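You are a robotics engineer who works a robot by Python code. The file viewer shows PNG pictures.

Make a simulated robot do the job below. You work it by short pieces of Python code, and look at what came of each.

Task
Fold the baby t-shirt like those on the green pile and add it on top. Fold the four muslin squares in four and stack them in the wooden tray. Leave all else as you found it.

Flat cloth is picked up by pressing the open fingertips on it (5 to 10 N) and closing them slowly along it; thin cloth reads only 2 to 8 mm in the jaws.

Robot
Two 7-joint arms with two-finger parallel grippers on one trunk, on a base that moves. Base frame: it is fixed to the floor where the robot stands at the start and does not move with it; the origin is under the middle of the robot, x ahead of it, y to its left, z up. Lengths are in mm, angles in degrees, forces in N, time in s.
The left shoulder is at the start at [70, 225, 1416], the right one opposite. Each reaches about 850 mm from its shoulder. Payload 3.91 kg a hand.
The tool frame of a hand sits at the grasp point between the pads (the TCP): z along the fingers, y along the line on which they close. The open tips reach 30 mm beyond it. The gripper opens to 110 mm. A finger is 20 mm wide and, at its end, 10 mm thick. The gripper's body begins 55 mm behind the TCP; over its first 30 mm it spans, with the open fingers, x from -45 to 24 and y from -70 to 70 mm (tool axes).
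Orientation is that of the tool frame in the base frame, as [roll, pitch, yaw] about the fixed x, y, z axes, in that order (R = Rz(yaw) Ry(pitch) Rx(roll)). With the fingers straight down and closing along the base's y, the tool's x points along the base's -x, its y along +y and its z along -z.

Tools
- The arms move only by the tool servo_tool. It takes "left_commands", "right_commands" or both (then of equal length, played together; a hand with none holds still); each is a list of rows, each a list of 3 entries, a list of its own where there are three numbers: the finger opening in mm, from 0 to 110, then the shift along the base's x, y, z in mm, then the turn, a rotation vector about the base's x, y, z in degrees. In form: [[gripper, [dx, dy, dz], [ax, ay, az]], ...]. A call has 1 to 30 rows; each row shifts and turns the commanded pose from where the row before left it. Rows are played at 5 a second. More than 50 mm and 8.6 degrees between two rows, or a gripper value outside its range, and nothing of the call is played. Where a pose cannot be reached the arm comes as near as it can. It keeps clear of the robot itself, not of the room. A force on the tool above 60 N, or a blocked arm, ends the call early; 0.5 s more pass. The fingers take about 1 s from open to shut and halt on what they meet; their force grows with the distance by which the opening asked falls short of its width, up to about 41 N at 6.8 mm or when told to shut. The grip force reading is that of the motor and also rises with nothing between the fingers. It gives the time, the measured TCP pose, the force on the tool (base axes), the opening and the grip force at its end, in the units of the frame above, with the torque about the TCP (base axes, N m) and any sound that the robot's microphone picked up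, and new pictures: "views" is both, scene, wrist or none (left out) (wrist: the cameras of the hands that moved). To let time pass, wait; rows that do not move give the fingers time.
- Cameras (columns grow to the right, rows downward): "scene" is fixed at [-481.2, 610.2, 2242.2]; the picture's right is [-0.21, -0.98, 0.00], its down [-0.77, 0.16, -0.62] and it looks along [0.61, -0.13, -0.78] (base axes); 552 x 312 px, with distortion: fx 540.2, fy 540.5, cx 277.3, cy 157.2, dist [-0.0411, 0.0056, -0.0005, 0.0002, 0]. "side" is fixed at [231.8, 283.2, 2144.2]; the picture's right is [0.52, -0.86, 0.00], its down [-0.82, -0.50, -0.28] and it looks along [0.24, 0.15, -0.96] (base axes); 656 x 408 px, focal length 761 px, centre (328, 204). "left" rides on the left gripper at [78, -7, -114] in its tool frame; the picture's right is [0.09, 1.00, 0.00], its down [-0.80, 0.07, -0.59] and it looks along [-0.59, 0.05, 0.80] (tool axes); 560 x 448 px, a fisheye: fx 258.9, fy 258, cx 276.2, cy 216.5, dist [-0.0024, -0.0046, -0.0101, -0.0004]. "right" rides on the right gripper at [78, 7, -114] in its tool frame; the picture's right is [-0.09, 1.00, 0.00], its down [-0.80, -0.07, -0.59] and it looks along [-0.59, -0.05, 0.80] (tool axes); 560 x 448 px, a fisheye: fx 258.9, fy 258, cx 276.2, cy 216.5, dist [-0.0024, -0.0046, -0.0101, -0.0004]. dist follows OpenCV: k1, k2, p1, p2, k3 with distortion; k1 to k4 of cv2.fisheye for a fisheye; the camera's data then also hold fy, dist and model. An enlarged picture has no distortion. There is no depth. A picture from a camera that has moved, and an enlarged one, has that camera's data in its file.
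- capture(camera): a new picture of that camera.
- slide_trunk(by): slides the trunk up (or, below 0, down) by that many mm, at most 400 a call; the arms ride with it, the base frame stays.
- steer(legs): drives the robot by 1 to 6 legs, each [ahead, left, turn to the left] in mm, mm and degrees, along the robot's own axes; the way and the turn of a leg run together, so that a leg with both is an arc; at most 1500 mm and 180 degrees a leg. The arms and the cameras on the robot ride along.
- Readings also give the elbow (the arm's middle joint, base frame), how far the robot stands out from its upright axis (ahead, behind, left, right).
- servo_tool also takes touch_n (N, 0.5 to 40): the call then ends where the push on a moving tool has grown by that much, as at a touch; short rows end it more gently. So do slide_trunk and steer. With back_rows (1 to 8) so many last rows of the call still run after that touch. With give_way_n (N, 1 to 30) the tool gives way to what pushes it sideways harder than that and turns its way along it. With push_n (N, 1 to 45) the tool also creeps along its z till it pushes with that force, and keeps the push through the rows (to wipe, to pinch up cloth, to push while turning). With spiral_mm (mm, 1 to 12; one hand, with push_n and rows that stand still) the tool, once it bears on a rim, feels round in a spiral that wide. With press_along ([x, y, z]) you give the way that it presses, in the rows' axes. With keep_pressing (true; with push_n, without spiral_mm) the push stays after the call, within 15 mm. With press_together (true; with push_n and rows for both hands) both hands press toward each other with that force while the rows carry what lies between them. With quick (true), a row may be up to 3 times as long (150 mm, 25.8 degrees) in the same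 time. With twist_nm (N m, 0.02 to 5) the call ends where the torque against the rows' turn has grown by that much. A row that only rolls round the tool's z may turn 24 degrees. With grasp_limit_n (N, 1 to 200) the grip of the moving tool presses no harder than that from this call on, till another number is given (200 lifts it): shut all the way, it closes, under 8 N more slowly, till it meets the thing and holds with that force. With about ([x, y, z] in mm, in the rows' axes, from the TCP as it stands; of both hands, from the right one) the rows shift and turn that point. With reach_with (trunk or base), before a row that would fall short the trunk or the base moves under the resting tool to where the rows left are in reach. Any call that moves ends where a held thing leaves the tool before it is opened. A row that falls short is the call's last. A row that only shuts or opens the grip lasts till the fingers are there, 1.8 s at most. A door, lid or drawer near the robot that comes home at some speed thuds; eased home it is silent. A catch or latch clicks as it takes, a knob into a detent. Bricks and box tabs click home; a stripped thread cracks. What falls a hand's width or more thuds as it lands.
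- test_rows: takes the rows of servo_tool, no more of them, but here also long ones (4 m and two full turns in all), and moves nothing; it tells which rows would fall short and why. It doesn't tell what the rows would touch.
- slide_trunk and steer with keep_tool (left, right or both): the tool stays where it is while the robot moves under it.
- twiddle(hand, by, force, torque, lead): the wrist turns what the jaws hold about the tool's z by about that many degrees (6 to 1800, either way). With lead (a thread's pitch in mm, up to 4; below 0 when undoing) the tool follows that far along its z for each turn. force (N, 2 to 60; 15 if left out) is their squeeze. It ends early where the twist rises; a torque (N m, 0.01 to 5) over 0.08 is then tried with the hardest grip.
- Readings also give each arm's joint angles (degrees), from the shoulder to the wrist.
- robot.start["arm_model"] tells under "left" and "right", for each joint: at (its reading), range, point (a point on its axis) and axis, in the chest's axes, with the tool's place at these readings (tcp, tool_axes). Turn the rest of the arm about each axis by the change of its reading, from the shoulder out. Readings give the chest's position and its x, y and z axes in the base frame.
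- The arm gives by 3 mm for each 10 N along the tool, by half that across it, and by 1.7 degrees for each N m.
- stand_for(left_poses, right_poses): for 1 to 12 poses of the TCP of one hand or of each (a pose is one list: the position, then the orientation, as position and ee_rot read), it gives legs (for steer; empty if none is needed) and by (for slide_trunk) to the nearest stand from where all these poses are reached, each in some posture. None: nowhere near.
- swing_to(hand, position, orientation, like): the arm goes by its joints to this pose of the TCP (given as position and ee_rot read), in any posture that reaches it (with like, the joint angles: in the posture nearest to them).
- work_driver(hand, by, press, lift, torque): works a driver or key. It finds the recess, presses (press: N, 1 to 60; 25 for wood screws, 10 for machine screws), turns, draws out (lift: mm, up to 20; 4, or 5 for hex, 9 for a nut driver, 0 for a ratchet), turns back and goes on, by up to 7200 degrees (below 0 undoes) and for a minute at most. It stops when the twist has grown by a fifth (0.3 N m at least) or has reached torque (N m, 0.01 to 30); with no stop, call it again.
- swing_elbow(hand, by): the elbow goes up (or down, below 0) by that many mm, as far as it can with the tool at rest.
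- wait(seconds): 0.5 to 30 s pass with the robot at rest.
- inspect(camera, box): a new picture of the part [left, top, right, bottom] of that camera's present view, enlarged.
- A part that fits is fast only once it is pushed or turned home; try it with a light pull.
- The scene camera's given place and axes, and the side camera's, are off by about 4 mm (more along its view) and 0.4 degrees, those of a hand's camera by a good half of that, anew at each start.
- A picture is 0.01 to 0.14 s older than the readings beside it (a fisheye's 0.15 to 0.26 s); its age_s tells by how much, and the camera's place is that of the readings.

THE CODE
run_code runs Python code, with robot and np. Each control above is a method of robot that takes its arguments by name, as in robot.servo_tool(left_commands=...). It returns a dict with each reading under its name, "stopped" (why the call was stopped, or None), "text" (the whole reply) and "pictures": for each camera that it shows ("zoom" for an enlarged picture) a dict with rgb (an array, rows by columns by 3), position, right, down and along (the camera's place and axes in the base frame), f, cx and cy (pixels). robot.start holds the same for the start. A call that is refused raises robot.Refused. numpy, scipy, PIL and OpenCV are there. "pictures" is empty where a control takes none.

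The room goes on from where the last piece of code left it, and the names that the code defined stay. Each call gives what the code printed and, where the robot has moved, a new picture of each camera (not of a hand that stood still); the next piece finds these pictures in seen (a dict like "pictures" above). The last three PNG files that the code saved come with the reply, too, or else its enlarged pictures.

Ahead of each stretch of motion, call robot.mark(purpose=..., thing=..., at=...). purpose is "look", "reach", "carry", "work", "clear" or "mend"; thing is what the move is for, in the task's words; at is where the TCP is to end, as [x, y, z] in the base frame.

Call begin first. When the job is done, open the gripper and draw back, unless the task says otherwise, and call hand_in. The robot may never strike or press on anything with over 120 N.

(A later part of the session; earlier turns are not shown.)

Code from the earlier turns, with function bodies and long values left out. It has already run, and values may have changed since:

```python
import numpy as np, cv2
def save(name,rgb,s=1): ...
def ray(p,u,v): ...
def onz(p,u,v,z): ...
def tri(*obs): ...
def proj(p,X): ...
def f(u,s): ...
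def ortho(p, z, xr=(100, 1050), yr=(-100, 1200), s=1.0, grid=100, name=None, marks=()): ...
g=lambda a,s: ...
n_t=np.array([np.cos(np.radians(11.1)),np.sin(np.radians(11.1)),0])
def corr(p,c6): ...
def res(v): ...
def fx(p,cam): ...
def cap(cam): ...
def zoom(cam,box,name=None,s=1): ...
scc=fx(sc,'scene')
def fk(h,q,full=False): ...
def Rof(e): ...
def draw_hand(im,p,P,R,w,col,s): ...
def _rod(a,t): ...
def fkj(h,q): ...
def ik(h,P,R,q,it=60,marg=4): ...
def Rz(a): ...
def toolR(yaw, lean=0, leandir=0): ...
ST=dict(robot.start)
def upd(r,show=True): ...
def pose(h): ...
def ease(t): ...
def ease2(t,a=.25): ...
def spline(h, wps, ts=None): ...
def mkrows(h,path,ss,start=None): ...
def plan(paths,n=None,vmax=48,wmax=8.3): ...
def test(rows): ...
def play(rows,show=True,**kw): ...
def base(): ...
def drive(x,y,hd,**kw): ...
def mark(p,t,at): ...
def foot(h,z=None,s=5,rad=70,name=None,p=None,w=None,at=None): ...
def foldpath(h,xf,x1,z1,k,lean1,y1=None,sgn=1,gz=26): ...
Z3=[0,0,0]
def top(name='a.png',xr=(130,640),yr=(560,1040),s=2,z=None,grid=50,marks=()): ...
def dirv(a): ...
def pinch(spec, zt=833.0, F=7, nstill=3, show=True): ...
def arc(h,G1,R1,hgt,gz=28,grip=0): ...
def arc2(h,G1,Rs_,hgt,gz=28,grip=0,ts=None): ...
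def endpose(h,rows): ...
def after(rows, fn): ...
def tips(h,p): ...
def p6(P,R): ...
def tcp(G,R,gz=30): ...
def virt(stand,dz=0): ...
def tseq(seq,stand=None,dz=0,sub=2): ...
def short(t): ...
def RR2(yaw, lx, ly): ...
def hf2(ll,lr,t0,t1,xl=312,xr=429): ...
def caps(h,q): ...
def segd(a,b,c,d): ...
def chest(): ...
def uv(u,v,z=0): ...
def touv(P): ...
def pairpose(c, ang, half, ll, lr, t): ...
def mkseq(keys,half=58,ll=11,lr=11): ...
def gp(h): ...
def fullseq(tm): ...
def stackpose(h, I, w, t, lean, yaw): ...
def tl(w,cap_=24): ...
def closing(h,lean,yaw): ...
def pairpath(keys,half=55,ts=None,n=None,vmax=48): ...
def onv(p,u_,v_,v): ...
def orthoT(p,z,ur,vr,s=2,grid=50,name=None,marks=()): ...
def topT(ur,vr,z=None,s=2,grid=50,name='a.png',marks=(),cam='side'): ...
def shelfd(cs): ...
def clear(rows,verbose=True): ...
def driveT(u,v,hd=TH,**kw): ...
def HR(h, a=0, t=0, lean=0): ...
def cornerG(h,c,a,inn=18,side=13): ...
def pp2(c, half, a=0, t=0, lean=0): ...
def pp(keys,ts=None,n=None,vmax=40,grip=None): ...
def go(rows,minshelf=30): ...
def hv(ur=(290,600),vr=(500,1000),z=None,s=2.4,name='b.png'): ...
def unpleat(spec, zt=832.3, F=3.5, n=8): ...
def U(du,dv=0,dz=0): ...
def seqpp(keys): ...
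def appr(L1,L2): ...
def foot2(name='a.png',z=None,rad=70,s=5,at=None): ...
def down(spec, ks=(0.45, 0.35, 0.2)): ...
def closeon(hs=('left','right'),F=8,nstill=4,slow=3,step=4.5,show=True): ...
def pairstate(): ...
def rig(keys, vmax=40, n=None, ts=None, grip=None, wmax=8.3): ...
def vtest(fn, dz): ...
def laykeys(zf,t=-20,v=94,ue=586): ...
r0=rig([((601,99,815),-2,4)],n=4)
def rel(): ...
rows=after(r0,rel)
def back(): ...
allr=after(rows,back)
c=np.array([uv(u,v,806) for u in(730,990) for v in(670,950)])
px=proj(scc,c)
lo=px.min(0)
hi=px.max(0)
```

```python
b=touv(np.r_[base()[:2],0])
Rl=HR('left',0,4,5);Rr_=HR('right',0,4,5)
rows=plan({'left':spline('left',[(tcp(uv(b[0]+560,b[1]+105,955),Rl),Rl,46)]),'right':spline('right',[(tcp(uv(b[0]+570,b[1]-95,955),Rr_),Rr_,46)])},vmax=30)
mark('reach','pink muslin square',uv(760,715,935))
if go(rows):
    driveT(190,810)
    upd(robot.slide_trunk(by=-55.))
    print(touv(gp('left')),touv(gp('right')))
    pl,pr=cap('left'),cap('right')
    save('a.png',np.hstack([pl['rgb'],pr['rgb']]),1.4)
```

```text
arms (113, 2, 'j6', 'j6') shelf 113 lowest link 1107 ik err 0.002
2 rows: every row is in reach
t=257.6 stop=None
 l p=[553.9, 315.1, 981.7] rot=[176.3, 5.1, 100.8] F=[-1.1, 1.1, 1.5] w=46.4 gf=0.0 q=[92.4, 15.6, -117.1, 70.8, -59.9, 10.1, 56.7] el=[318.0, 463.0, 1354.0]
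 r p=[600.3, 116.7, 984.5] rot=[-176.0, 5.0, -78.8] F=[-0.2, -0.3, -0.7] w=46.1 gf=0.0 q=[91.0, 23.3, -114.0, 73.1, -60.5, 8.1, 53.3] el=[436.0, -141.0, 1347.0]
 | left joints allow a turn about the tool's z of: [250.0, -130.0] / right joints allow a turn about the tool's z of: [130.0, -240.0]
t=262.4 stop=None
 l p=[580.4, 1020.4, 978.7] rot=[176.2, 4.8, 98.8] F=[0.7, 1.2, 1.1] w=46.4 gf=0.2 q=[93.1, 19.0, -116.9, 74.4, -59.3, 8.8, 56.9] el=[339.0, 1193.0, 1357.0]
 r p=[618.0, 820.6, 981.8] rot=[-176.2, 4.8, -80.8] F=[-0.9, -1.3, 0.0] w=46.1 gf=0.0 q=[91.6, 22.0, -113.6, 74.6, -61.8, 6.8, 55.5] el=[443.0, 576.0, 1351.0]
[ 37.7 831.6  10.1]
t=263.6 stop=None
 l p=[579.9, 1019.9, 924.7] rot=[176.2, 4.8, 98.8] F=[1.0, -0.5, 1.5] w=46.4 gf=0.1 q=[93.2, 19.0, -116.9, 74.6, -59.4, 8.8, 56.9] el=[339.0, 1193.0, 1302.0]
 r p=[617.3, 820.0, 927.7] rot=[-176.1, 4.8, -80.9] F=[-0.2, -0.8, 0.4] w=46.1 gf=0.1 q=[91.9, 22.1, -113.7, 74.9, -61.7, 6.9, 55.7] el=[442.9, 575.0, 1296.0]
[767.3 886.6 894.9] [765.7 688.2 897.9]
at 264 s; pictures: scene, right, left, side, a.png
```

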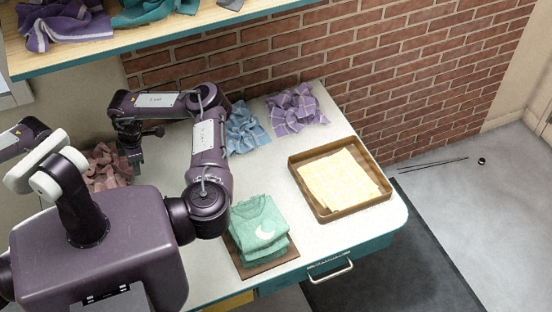

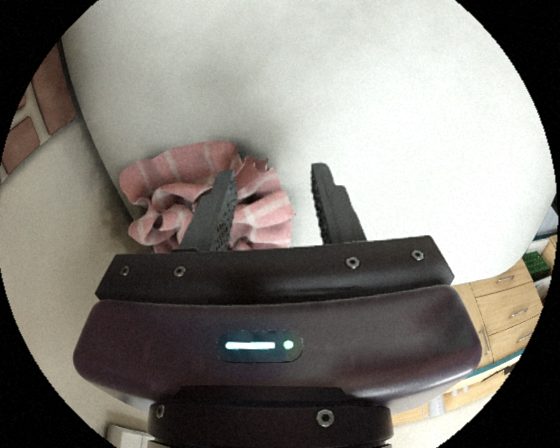

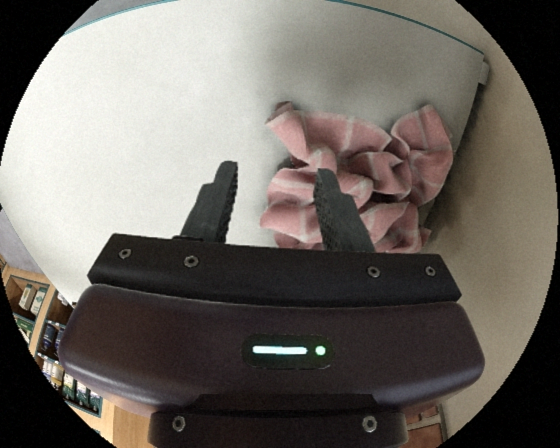

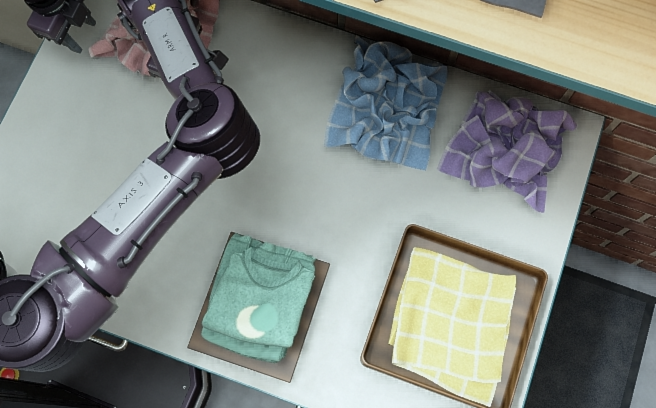

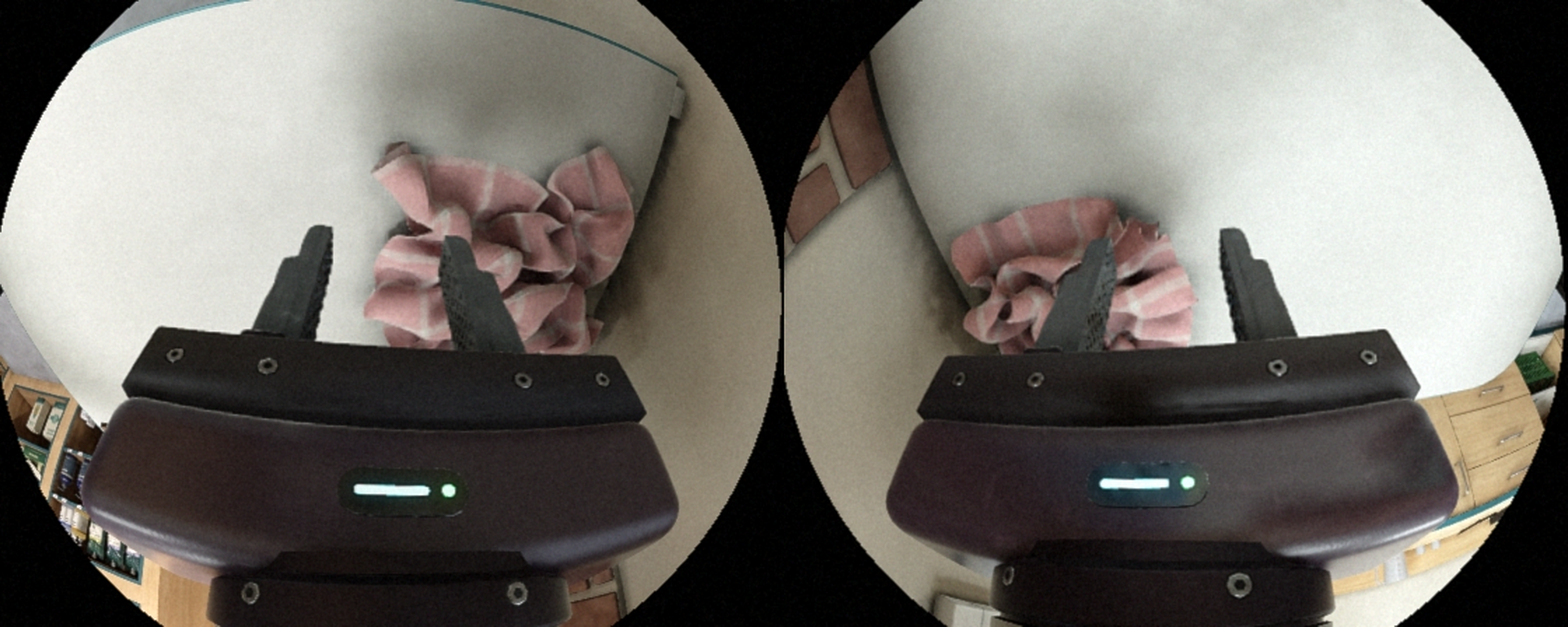

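```python
zl=zoom('left',[245,85,355,195],'a.png',1.5);zr=zoom('right',[200,125,300,225],'b.png',1.5)
save('c.png',np.hstack([orthoT(zl,812,(730,860),(820,950),5,20),orthoT(zr,812,(730,860),(670,800),5,20)]))
```

```text
at 264 s; pictures: a.png, b.png, c.png
```

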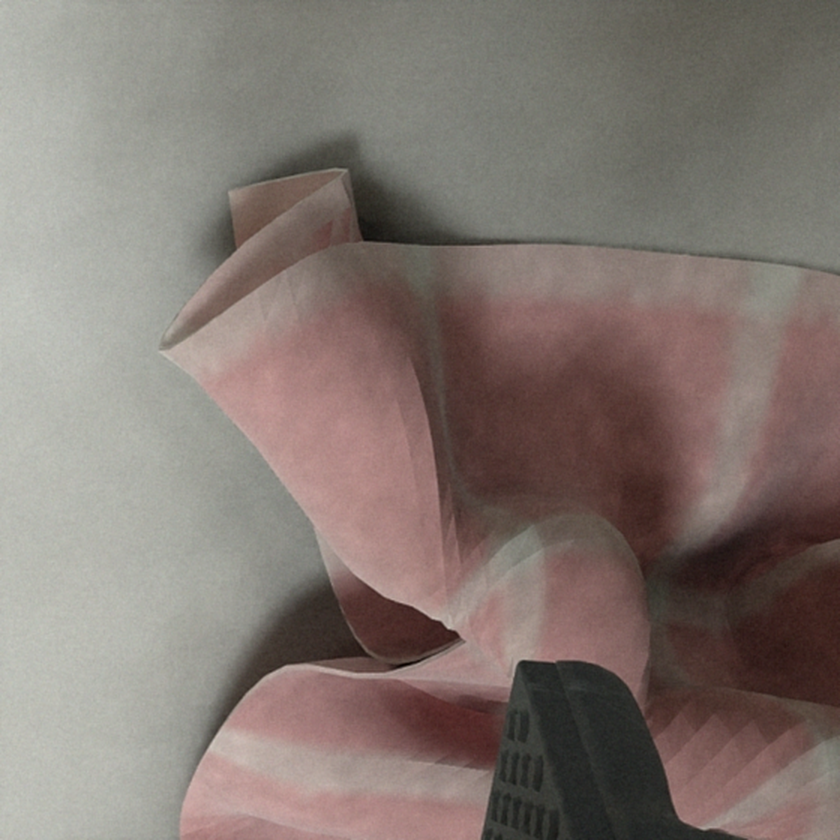

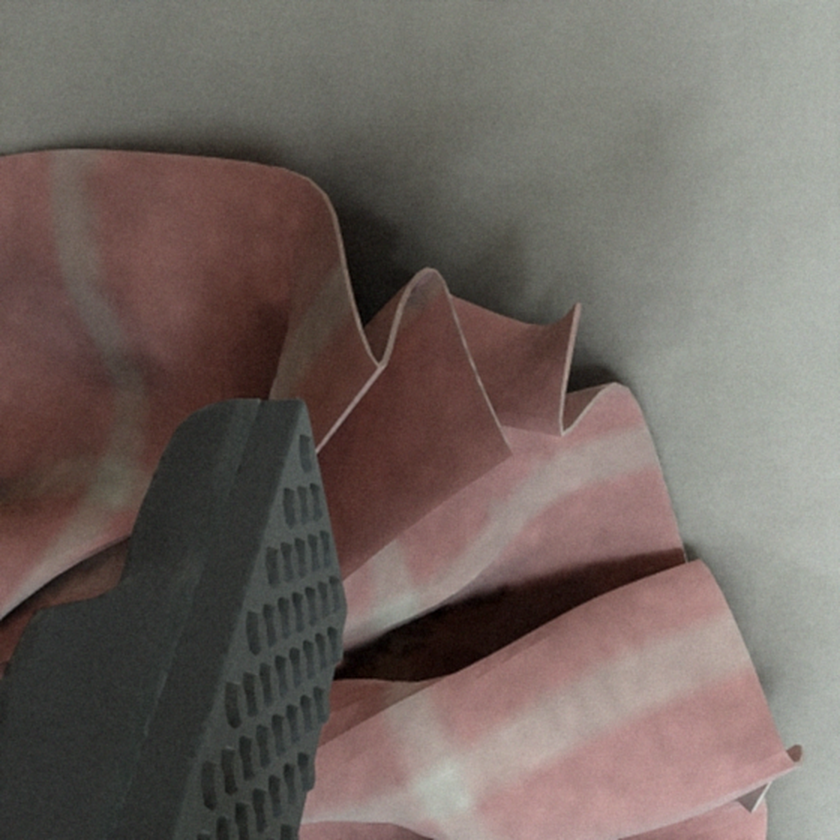

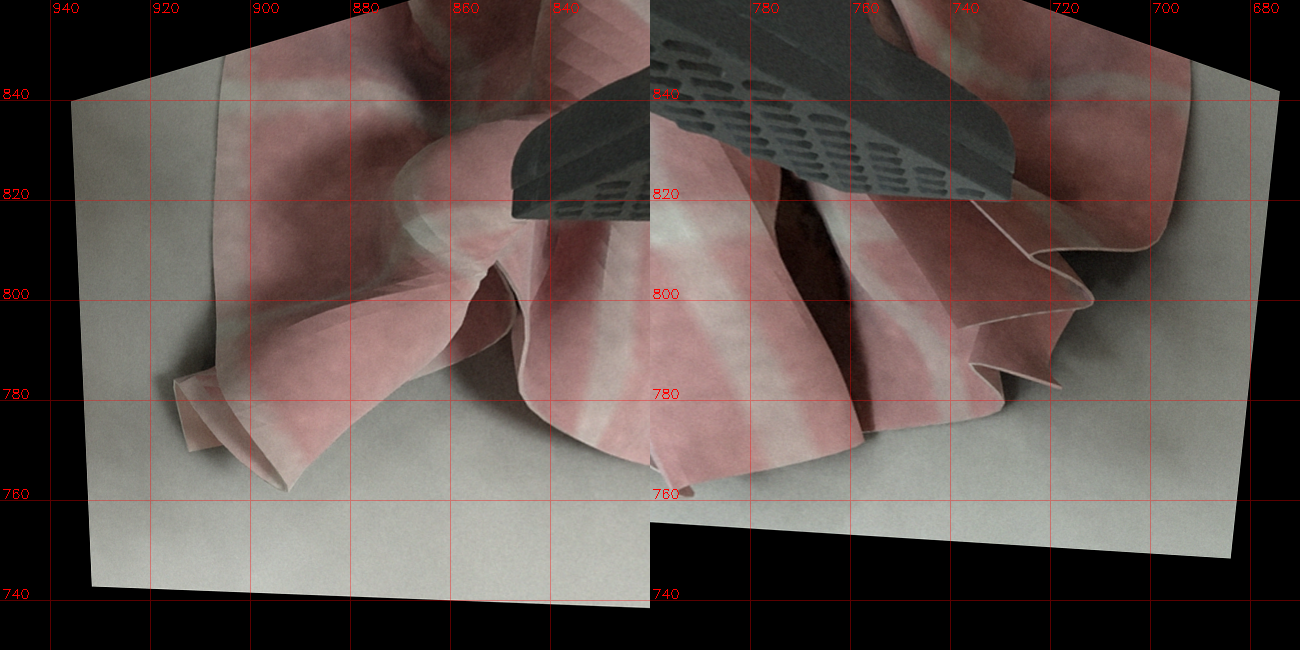

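```python
Rl=HR('left',22,0,0);Rr_=HR('right',-38,0,0)
rows=plan({'left':spline('left',[(tcp(uv(778,897,842),Rl),Rl,46)]),'right':spline('right',[(tcp(uv(792,723,842),Rr_),Rr_,44)])},vmax=25)
mark('reach','pink muslin square',uv(792,723,832))
allr=after(rows,lambda:down({'left':(778,897,802,46),'right':(792,723,802,44)}));clear(allr)
if test(allr):
    play(rows);foot2(z=806)
    pl,pr=cap('left'),cap('right')
```

```text
arms (29, 6, 'body', 'body') shelf 92 lowest link 974 ik err 0.002
9 rows: every row is in reach
t=266.2 stop=None
 l p=[587.6, 1031.0, 874.5] rot=[179.8, 0.1, 123.0] F=[1.3, 0.0, 1.7] w=46.4 gf=0.1 q=[84.7, 11.6, -115.2, 58.2, -64.4, 8.5, 72.9] el=[351.0, 1156.0, 1259.0]
 r p=[636.6, 861.9, 874.7] rot=[179.7, 0.1, -117.0] F=[0.7, -0.8, -1.4] w=42.9 gf=0.3 q=[80.8, 3.2, -110.0, 43.4, -68.8, 8.2, 80.3] el=[436.0, 673.0, 1240.0]
 | left joints allow a turn about the tool's z of: [260.0, -120.0] / right joints allow a turn about the tool's z of: [110.0, -280.0]
left [775.2 898.6 806. ]
right [790.5 723.4 806. ]
at 266 s; pictures: scene, right, left, side, a.png
```

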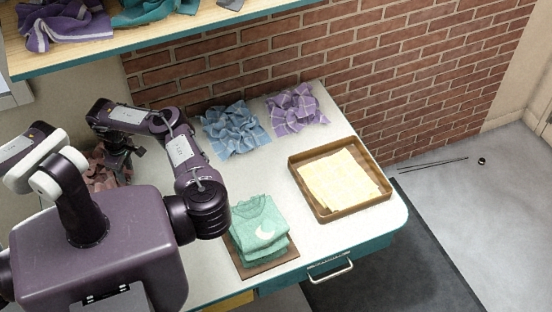

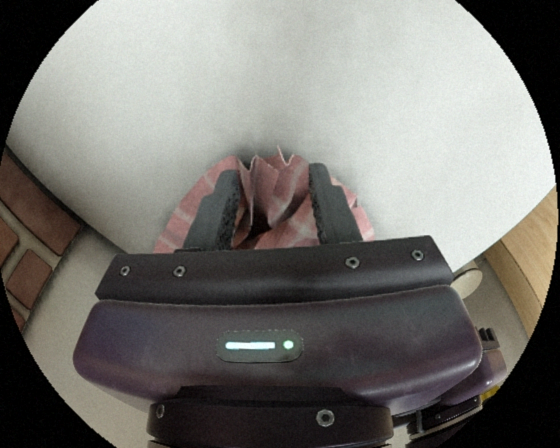

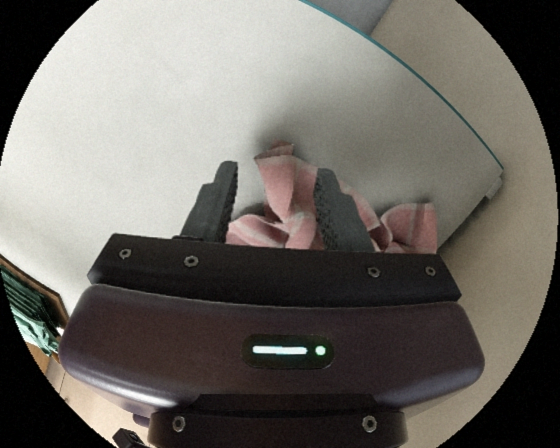

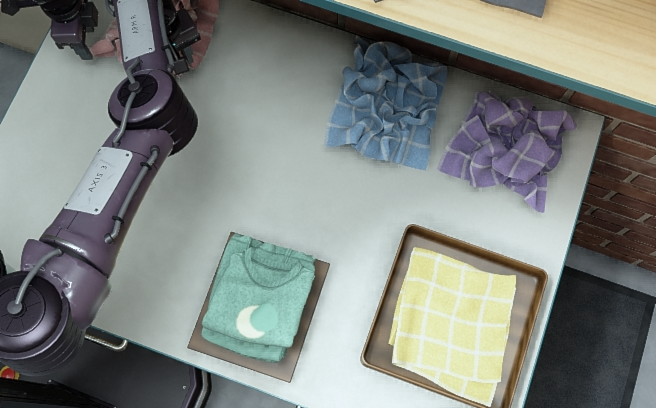

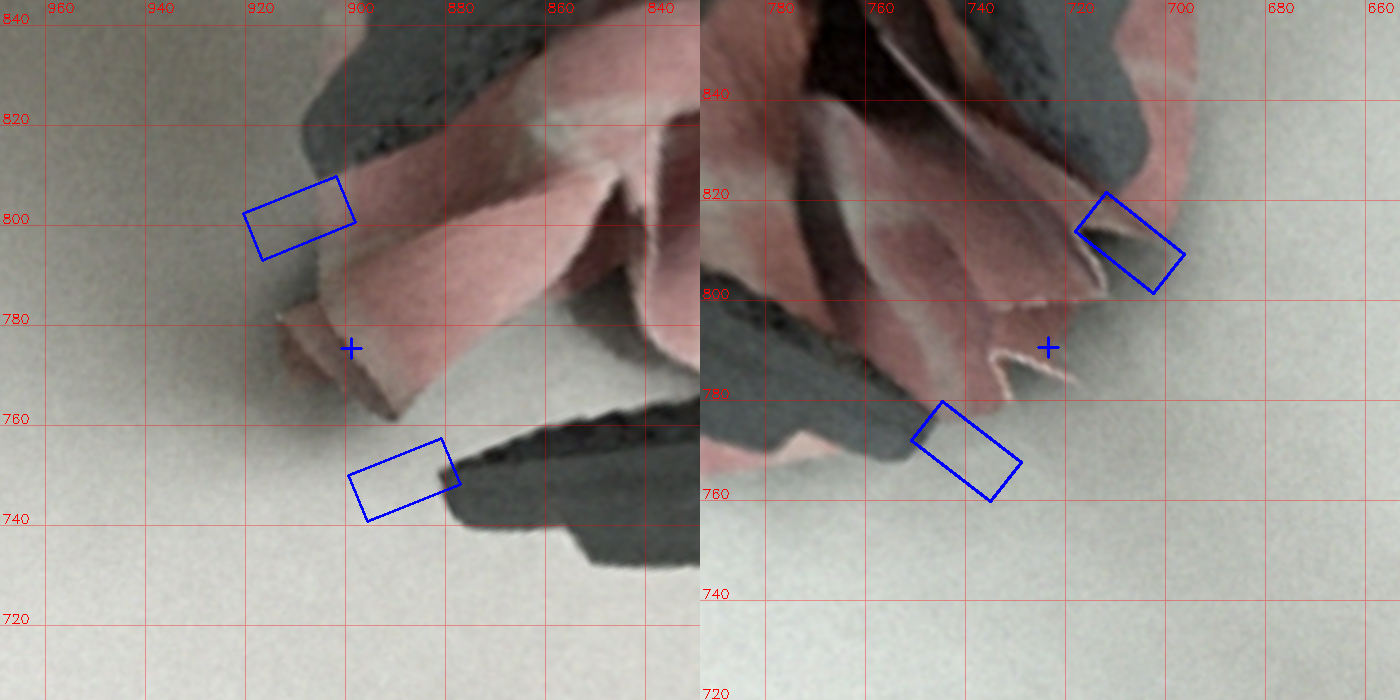

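```python
play(down({'left':(780,887,802.5,46),'right':(799,733,803,44)},ks=(.35,.35,.2,.1)),show=False)
mark('work','pink muslin square',pose('right')[0])
closeon(F=6,nstill=3,slow=0,step=8)
pl,pr=cap('left'),cap('right')
save('a.png',np.hstack([pl['rgb'],pr['rgb']]),1.4)
```

```text
t=275.2 stop=None
 l p=[594.8, 1019.8, 831.1] rot=[179.8, 0.0, 123.0] F=[-0.3, 1.5, 4.8] w=2.6 gf=40.9 q=[78.7, 5.0, -117.0, 46.2, -61.4, 9.9, 69.7] el=[354.0, 1122.0, 1227.0]
 r p=[644.9, 874.9, 831.3] rot=[179.9, -0.1, -116.6] F=[-1.2, -1.6, 6.4] w=3.5 gf=41.1 q=[73.3, -10.9, -119.3, 17.4, -65.2, 18.4, 73.3] el=[404.0, 741.0, 1202.0]
 | left joints allow a turn about the tool's z of: [260.0, -250.0] / right joints allow a turn about the tool's z of: [100.0, -270.0]
at 275 s; pictures: scene, right, left, side, a.png
```

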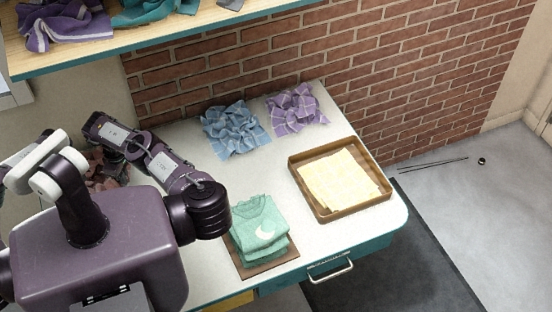

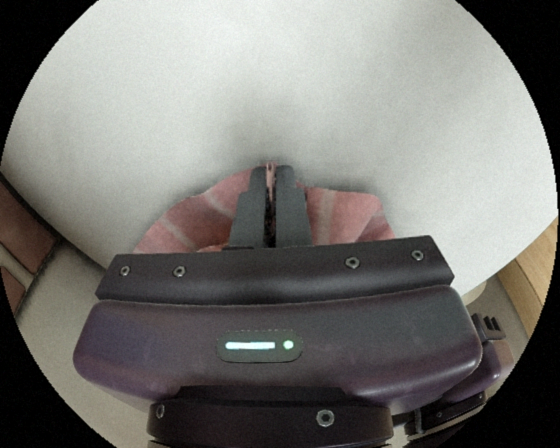

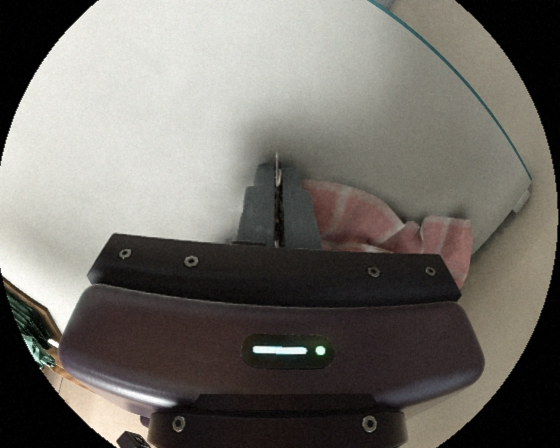

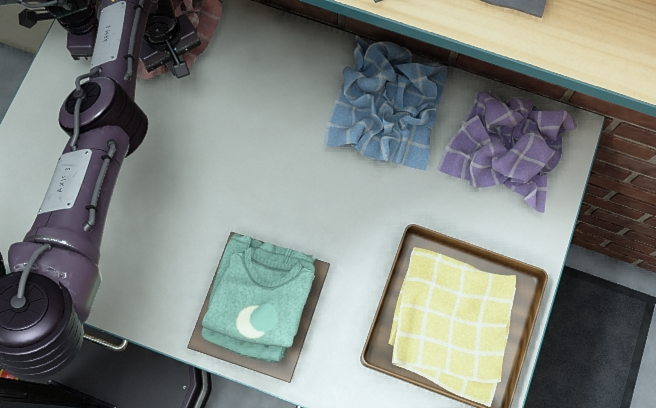

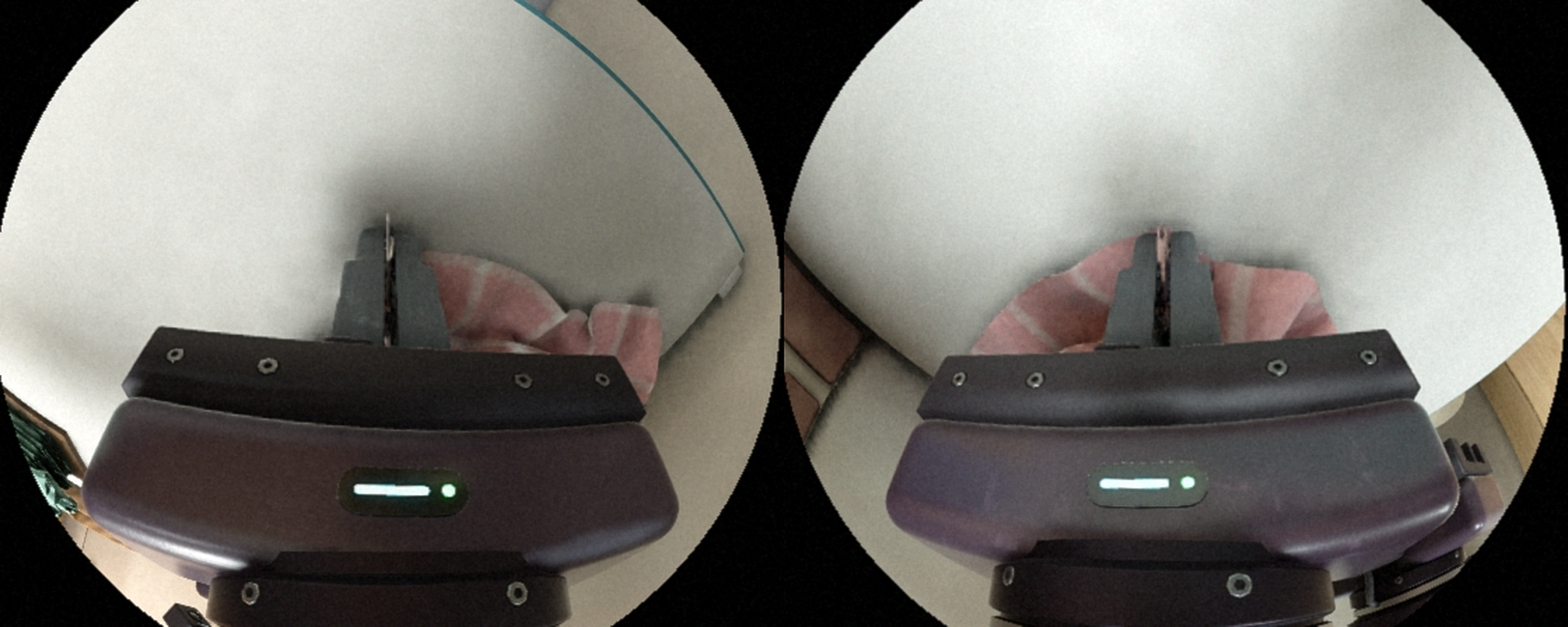

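```python
rows=pp([((786,809,835),84,4,0),((775,808,880),108,0,4)],vmax=25)
mark('carry','pink muslin square',uv(600,660,910))
if go(rows):
    driveT(15,765)
    print(pairstate())
    rows=pp([((610,765,985),125,0,6),((600,765,1085),138,0,4)],vmax=36)
    mark('work','pink muslin square',endpose('right',rows['right'])[0])
    if go(rows):
        pl,pr=cap('left'),cap('right')
        save('a.png',np.hstack([pl['rgb'],pr['rgb']]),1.4)
```

```text
arms (0, 1, 'j5', 'j5') shelf 95 lowest link 973 ik err 0.002
13 rows: every row is in reach
t=278.3 stop=None
 l p=[581.7, 1047.6, 908.7] rot=[176.0, -0.1, 101.4] F=[1.5, 0.3, 0.5] w=2.6 gf=40.8 q=[91.0, 18.2, -117.1, 70.8, -62.4, 5.7, 56.2] el=[340.0, 1190.0, 1292.0]
 r p=[620.9, 833.6, 908.2] rot=[-176.0, 0.3, -79.1] F=[-0.8, 0.0, -0.6] w=3.5 gf=41.2 q=[88.3, 15.8, -112.6, 67.7, -65.0, 3.8, 52.9] el=[445.0, 608.0, 1279.0]
 | left joints allow a turn about the tool's z of: [240.0, -130.0] / right joints allow a turn about the tool's z of: [130.0, -240.0]
t=280.4 stop=None
 l p=[412.0, 979.6, 909.0] rot=[175.9, -0.1, 102.4] F=[0.1, 0.7, 2.7] w=2.6 gf=40.8 q=[91.0, 18.2, -117.1, 70.7, -62.4, 5.8, 56.1] el=[169.0, 1117.0, 1292.0]
 r p=[454.9, 766.1, 908.8] rot=[-176.0, 0.4, -78.0] F=[-0.8, -0.9, -0.1] w=3.5 gf=41.5 q=[88.3, 15.8, -112.6, 67.7, -65.0, 3.8, 52.8] el=[284.0, 538.0, 1279.0]
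[-128.1  754.1   10.9]
(array([595.5, 773.2, 879. ]), np.float64(0.2631850093579741), np.float64(108.81320168722455), np.float64(0.20000000000004547))
arms (93, 1, 'j5', 'j5') shelf 62 lowest link 1058 ik err 0.001
8 rows: every row is in reach
t=282.7 stop=None
 l p=[413.5, 1001.7, 1114.4] rot=[176.1, 0.0, 101.2] F=[-0.2, 1.4, 1.0] w=2.6 gf=41.6 q=[118.9, 21.4, -121.2, 80.0, -72.7, 26.3, 56.4] el=[130.0, 1127.0, 1425.0]
 r p=[466.8, 730.5, 1114.8] rot=[-175.8, 0.0, -78.8] F=[-0.3, 0.1, -1.2] w=3.5 gf=41.3 q=[118.3, 20.9, -120.0, 79.6, -73.3, 25.5, 56.5] el=[254.0, 504.0, 1423.0]
 | left joints allow a turn about the tool's z of: [240.0, -120.0] / right joints allow a turn about the tool's z of: [120.0, -240.0]
at 283 s; pictures: scene, right, left, side, a.png
```

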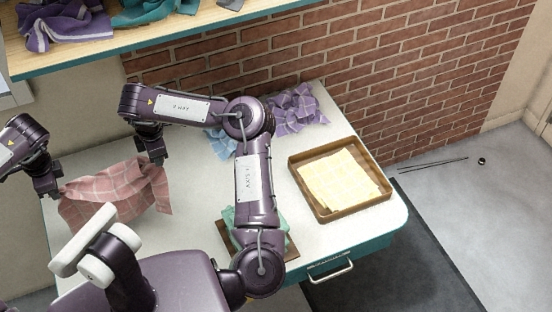

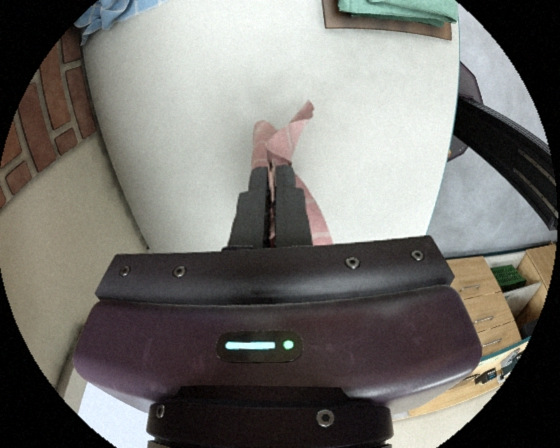

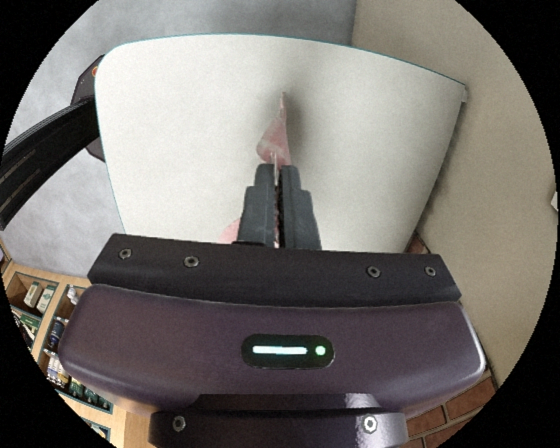

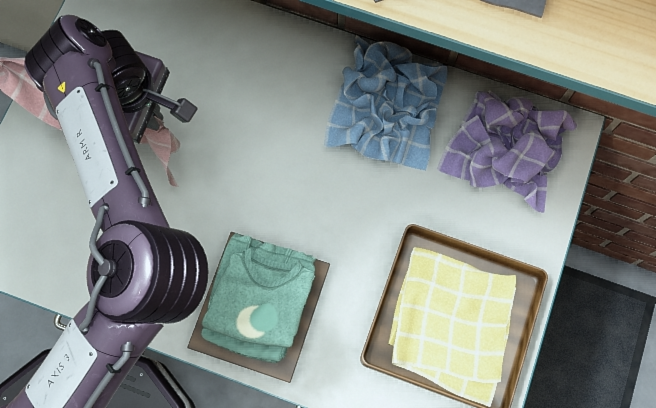

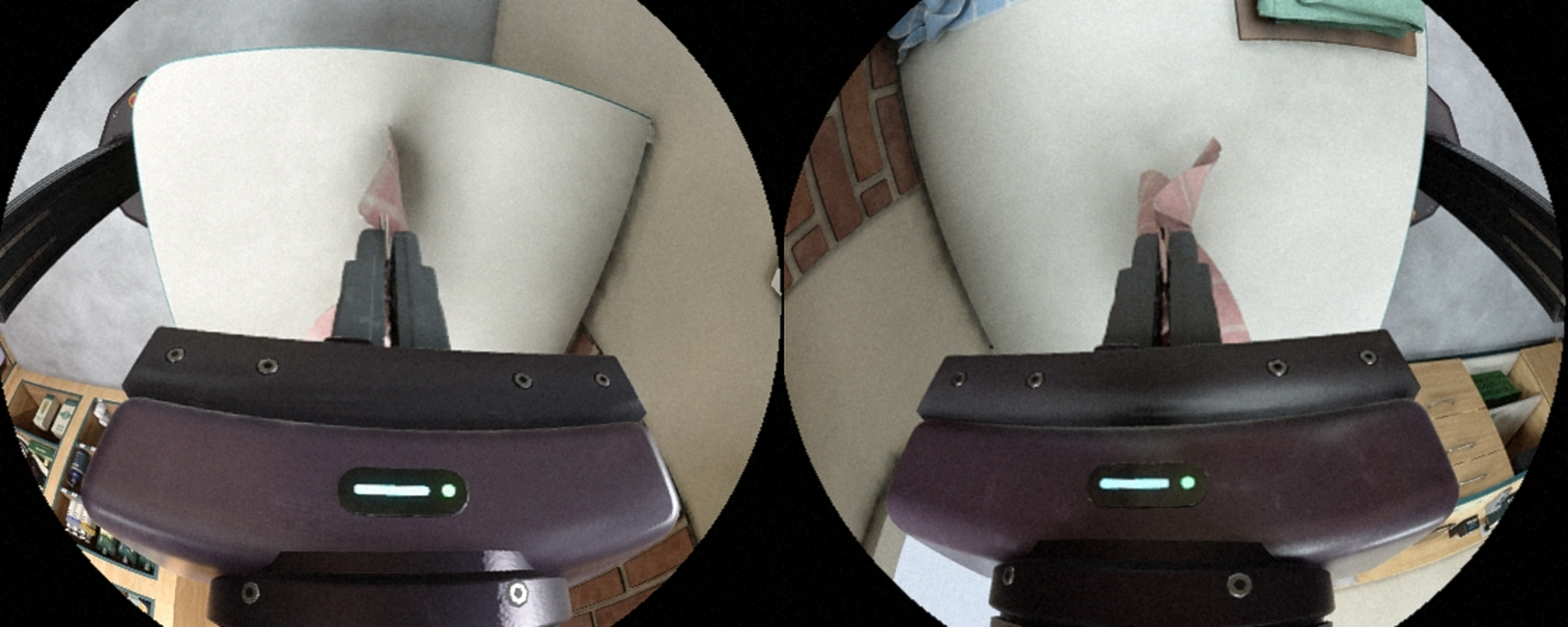

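```python
zs=zoom('scene',[20,135,200,255],'a.png',1.8);zd=zoom('side',[0,20,220,200],'b.png',1.4);zoom('right',[230,80,350,250],'c.png',1.3);
```

```text
at 285 s; pictures: a.png, b.png, c.png
```

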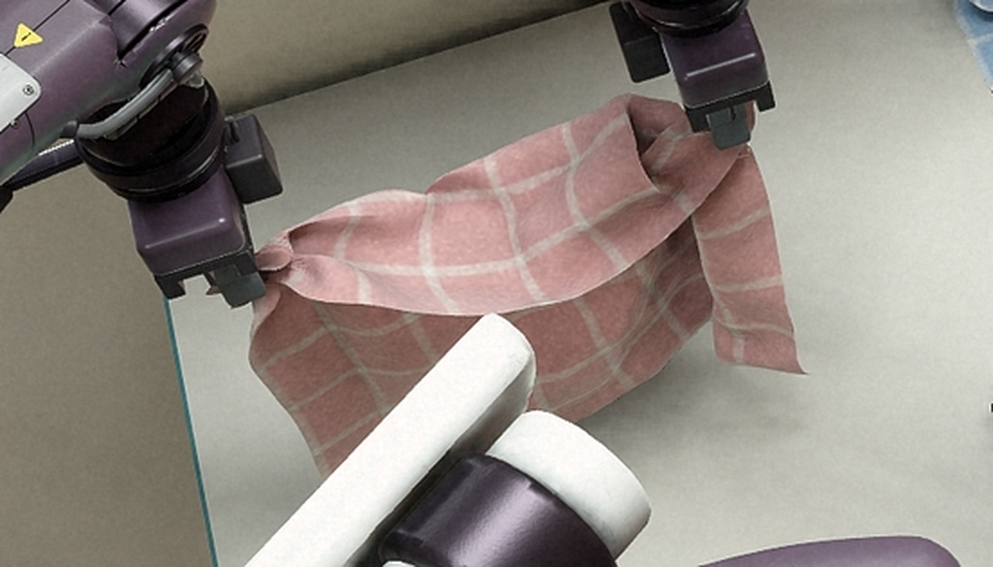

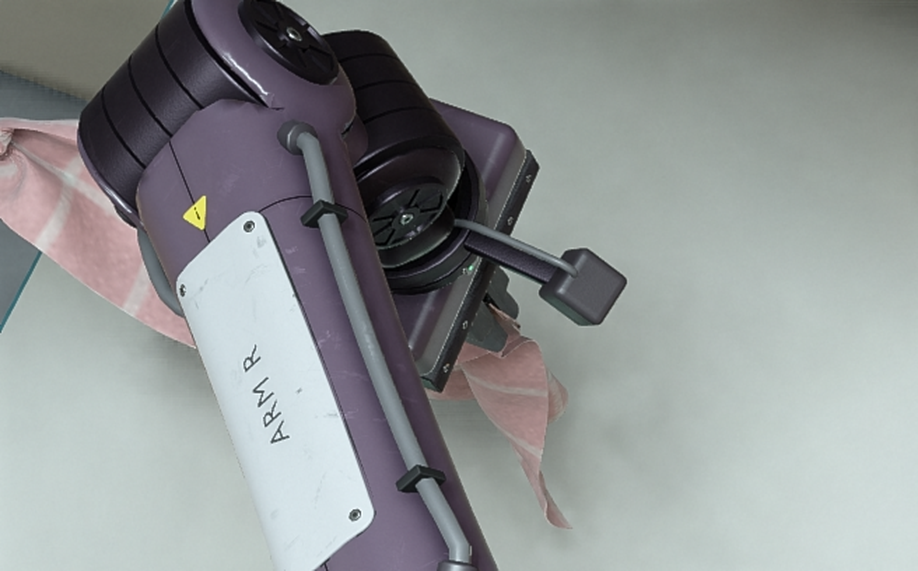

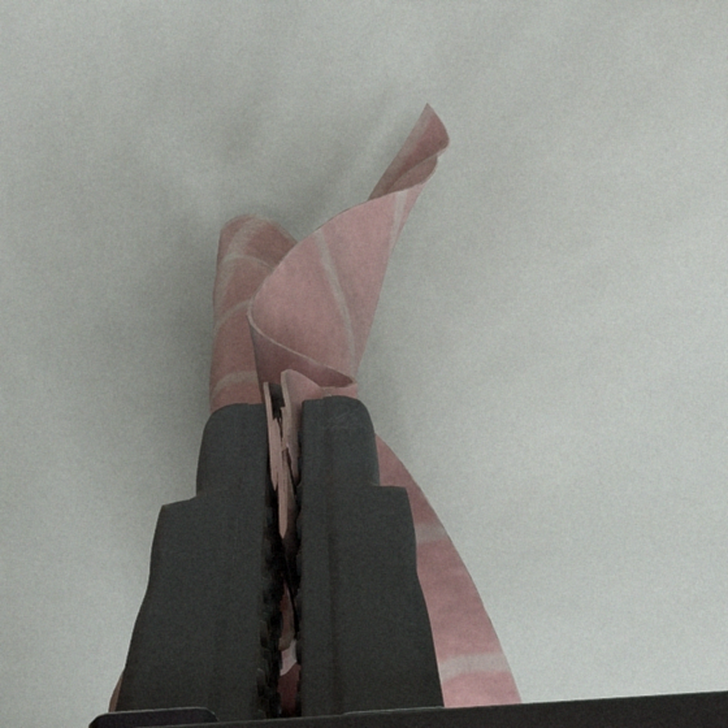

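```python
print(zs['rgb'].shape,zd['rgb'].shape)
zr=zoom('right',[230,80,350,250]);print(zr['rgb'].shape)
X,e=tri((zs,806/1.8,373/1.8),(zd,570/1.4,528/1.4),(zr,428/1.3,105/1.3));print(touv(X),e)
print(touv(gp('right')),touv(gp('left')))
for q in[(630,97),(400,192),(715,362),(490,315),(250,355),(320,475)]: print(q,[touv(ray(zs,q[0]/1.8,q[1]/1.8)[0]+ray(zs,q[0]/1.8,q[1]/1.8)[1]*((u-touv(zs['position'])[0])/(ray(zs,q[0]/1.8,q[1]/1.8)[1]@n_t))) for u in(560,600,640)])
zl=zoom('left',[220,70,340,250],'a.png',1.3)
print(onv(pl,283,92,920))
```

```text
(315, 552, 3) (408, 656, 3)
(560, 560, 3)
[572.8 620.1 856.9] [1.8, 0.1, 1.7]
[ 600.9  627.  1084.9] [ 600.7  903.4 1084.5]
(630, 97) [array([ 560. ,  674.8, 1183.9]), array([ 600. ,  674.1, 1137.6]), array([ 640. ,  673.5, 1091.3])]
(400, 192) [array([ 560. ,  802.3, 1165.7]), array([ 600. ,  807.2, 1118.6]), array([ 640. ,  812.2, 1071.4])]
(715, 362) [array([560. , 674.3, 921.6]), array([600. , 673.6, 863.8]), array([640., 673., 806.])]
(490, 315) [array([ 560. ,  785.3, 1038.8]), array([600. , 789.5, 986.1]), array([640. , 793.7, 933.4])]
(250, 355) [array([ 560. ,  909.2, 1072. ]), array([ 600. ,  918.8, 1020.8]), array([640. , 928.3, 969.6])]
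(320, 475) [array([560. , 909. , 942.3]), array([600. , 918.6, 885.4]), array([640. , 928.2, 828.6])]
[626.9 920.  827.4]
at 285 s; pictures: a.png
```

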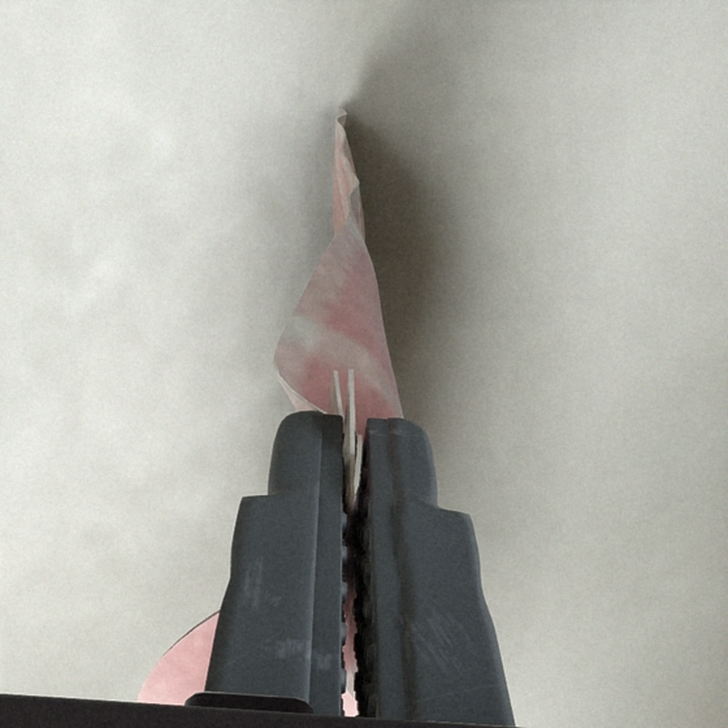

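```python
rows=pp([((545,765,1045),143,1,9),((472,765,965),145,3,12),((408,765,877),145,5,10),((370,765,815),145,6,4)],vmax=30)
mark('work','pink muslin square',endpose('right',rows['right'])[0])
if go(rows):
    pl,pr=cap('left'),cap('right')
    save('a.png',np.hstack([pl['rgb'],pr['rgb']]),1.4)
    hv((280,700),(520,1000),s=2.2,name='b.png')
```

```text
arms (124, 1, 'j5', 'j5') shelf 77 lowest link 986 ik err 0.002
17 rows: every row is in reach
t=289.3 stop=None
 l p=[171.7, 960.1, 844.9] rot=[175.8, 0.2, 107.0] F=[0.8, 0.2, 2.3] w=2.6 gf=41.2 q=[85.6, 36.6, -126.5, 117.6, -54.7, -24.6, 81.5] el=[110.0, 1197.0, 1264.0]
 r p=[256.7, 683.3, 844.4] rot=[-176.0, 0.1, -73.1] F=[-1.1, -1.4, 1.6] w=3.5 gf=40.8 q=[86.7, 34.8, -125.8, 112.5, -53.6, -20.0, 67.1] el=[264.0, 438.0, 1269.0]
 | left joints allow a turn about the tool's z of: [260.0, -100.0] / right joints allow a turn about the tool's z of: [110.0, -250.0]
at 289 s; pictures: scene, right, left, side, a.png, b.png
```

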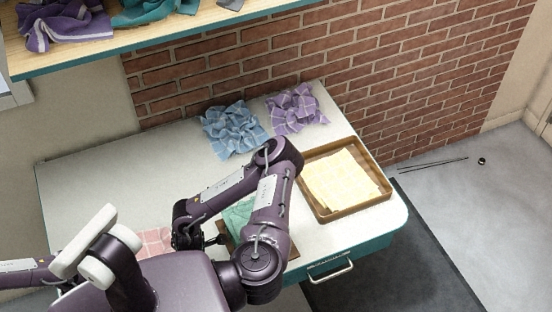

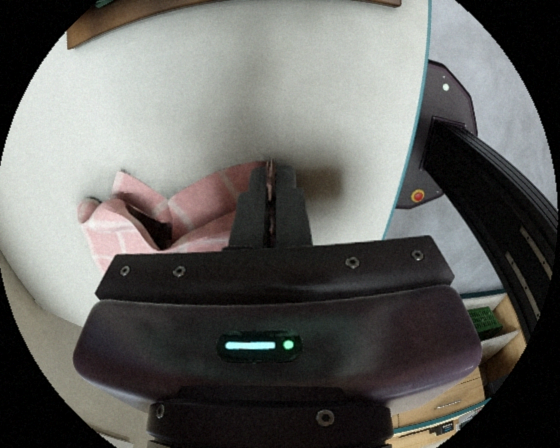

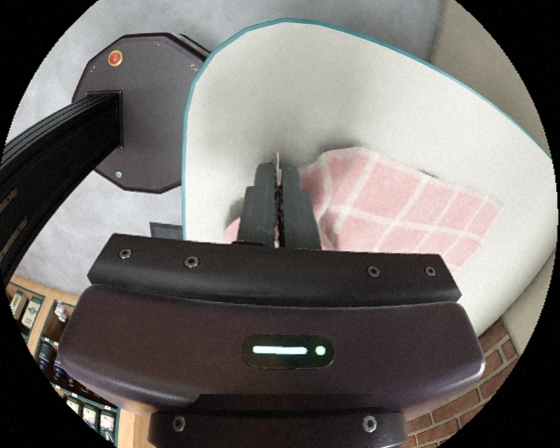

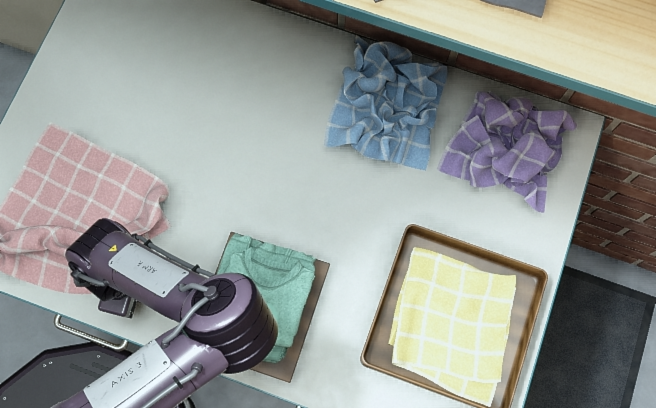

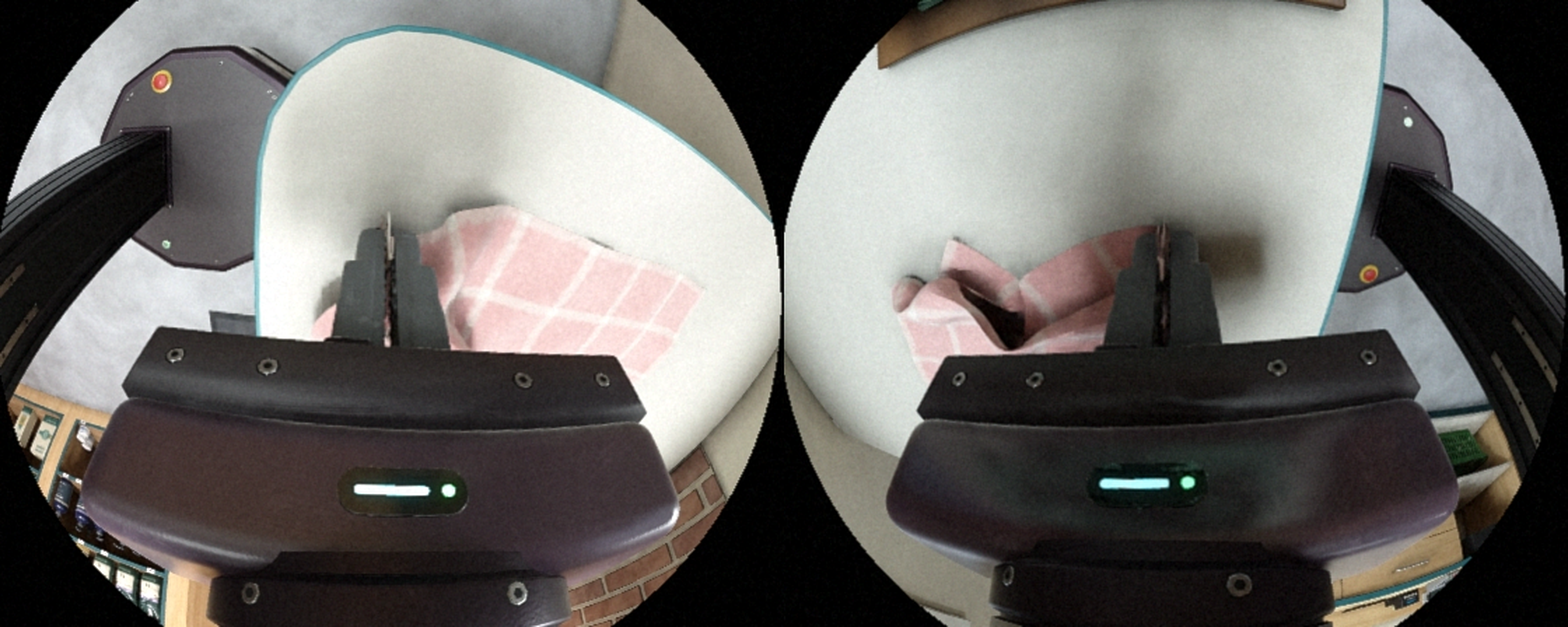

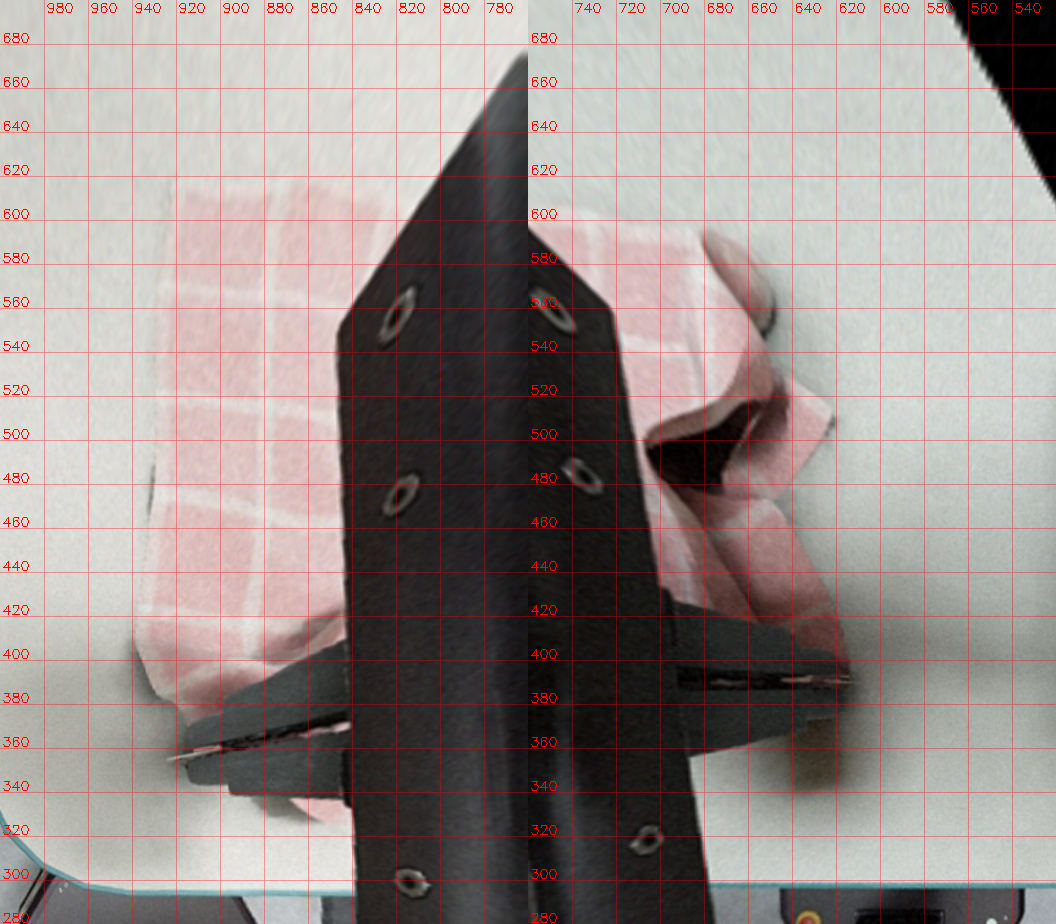

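```python
p,im=topT((290,640),(580,970),805,3,20,'a.png');zr=zoom('right',[65,135,290,285],'b.png',1.9)
```

```text
at 289 s; pictures: a.png, b.png
```

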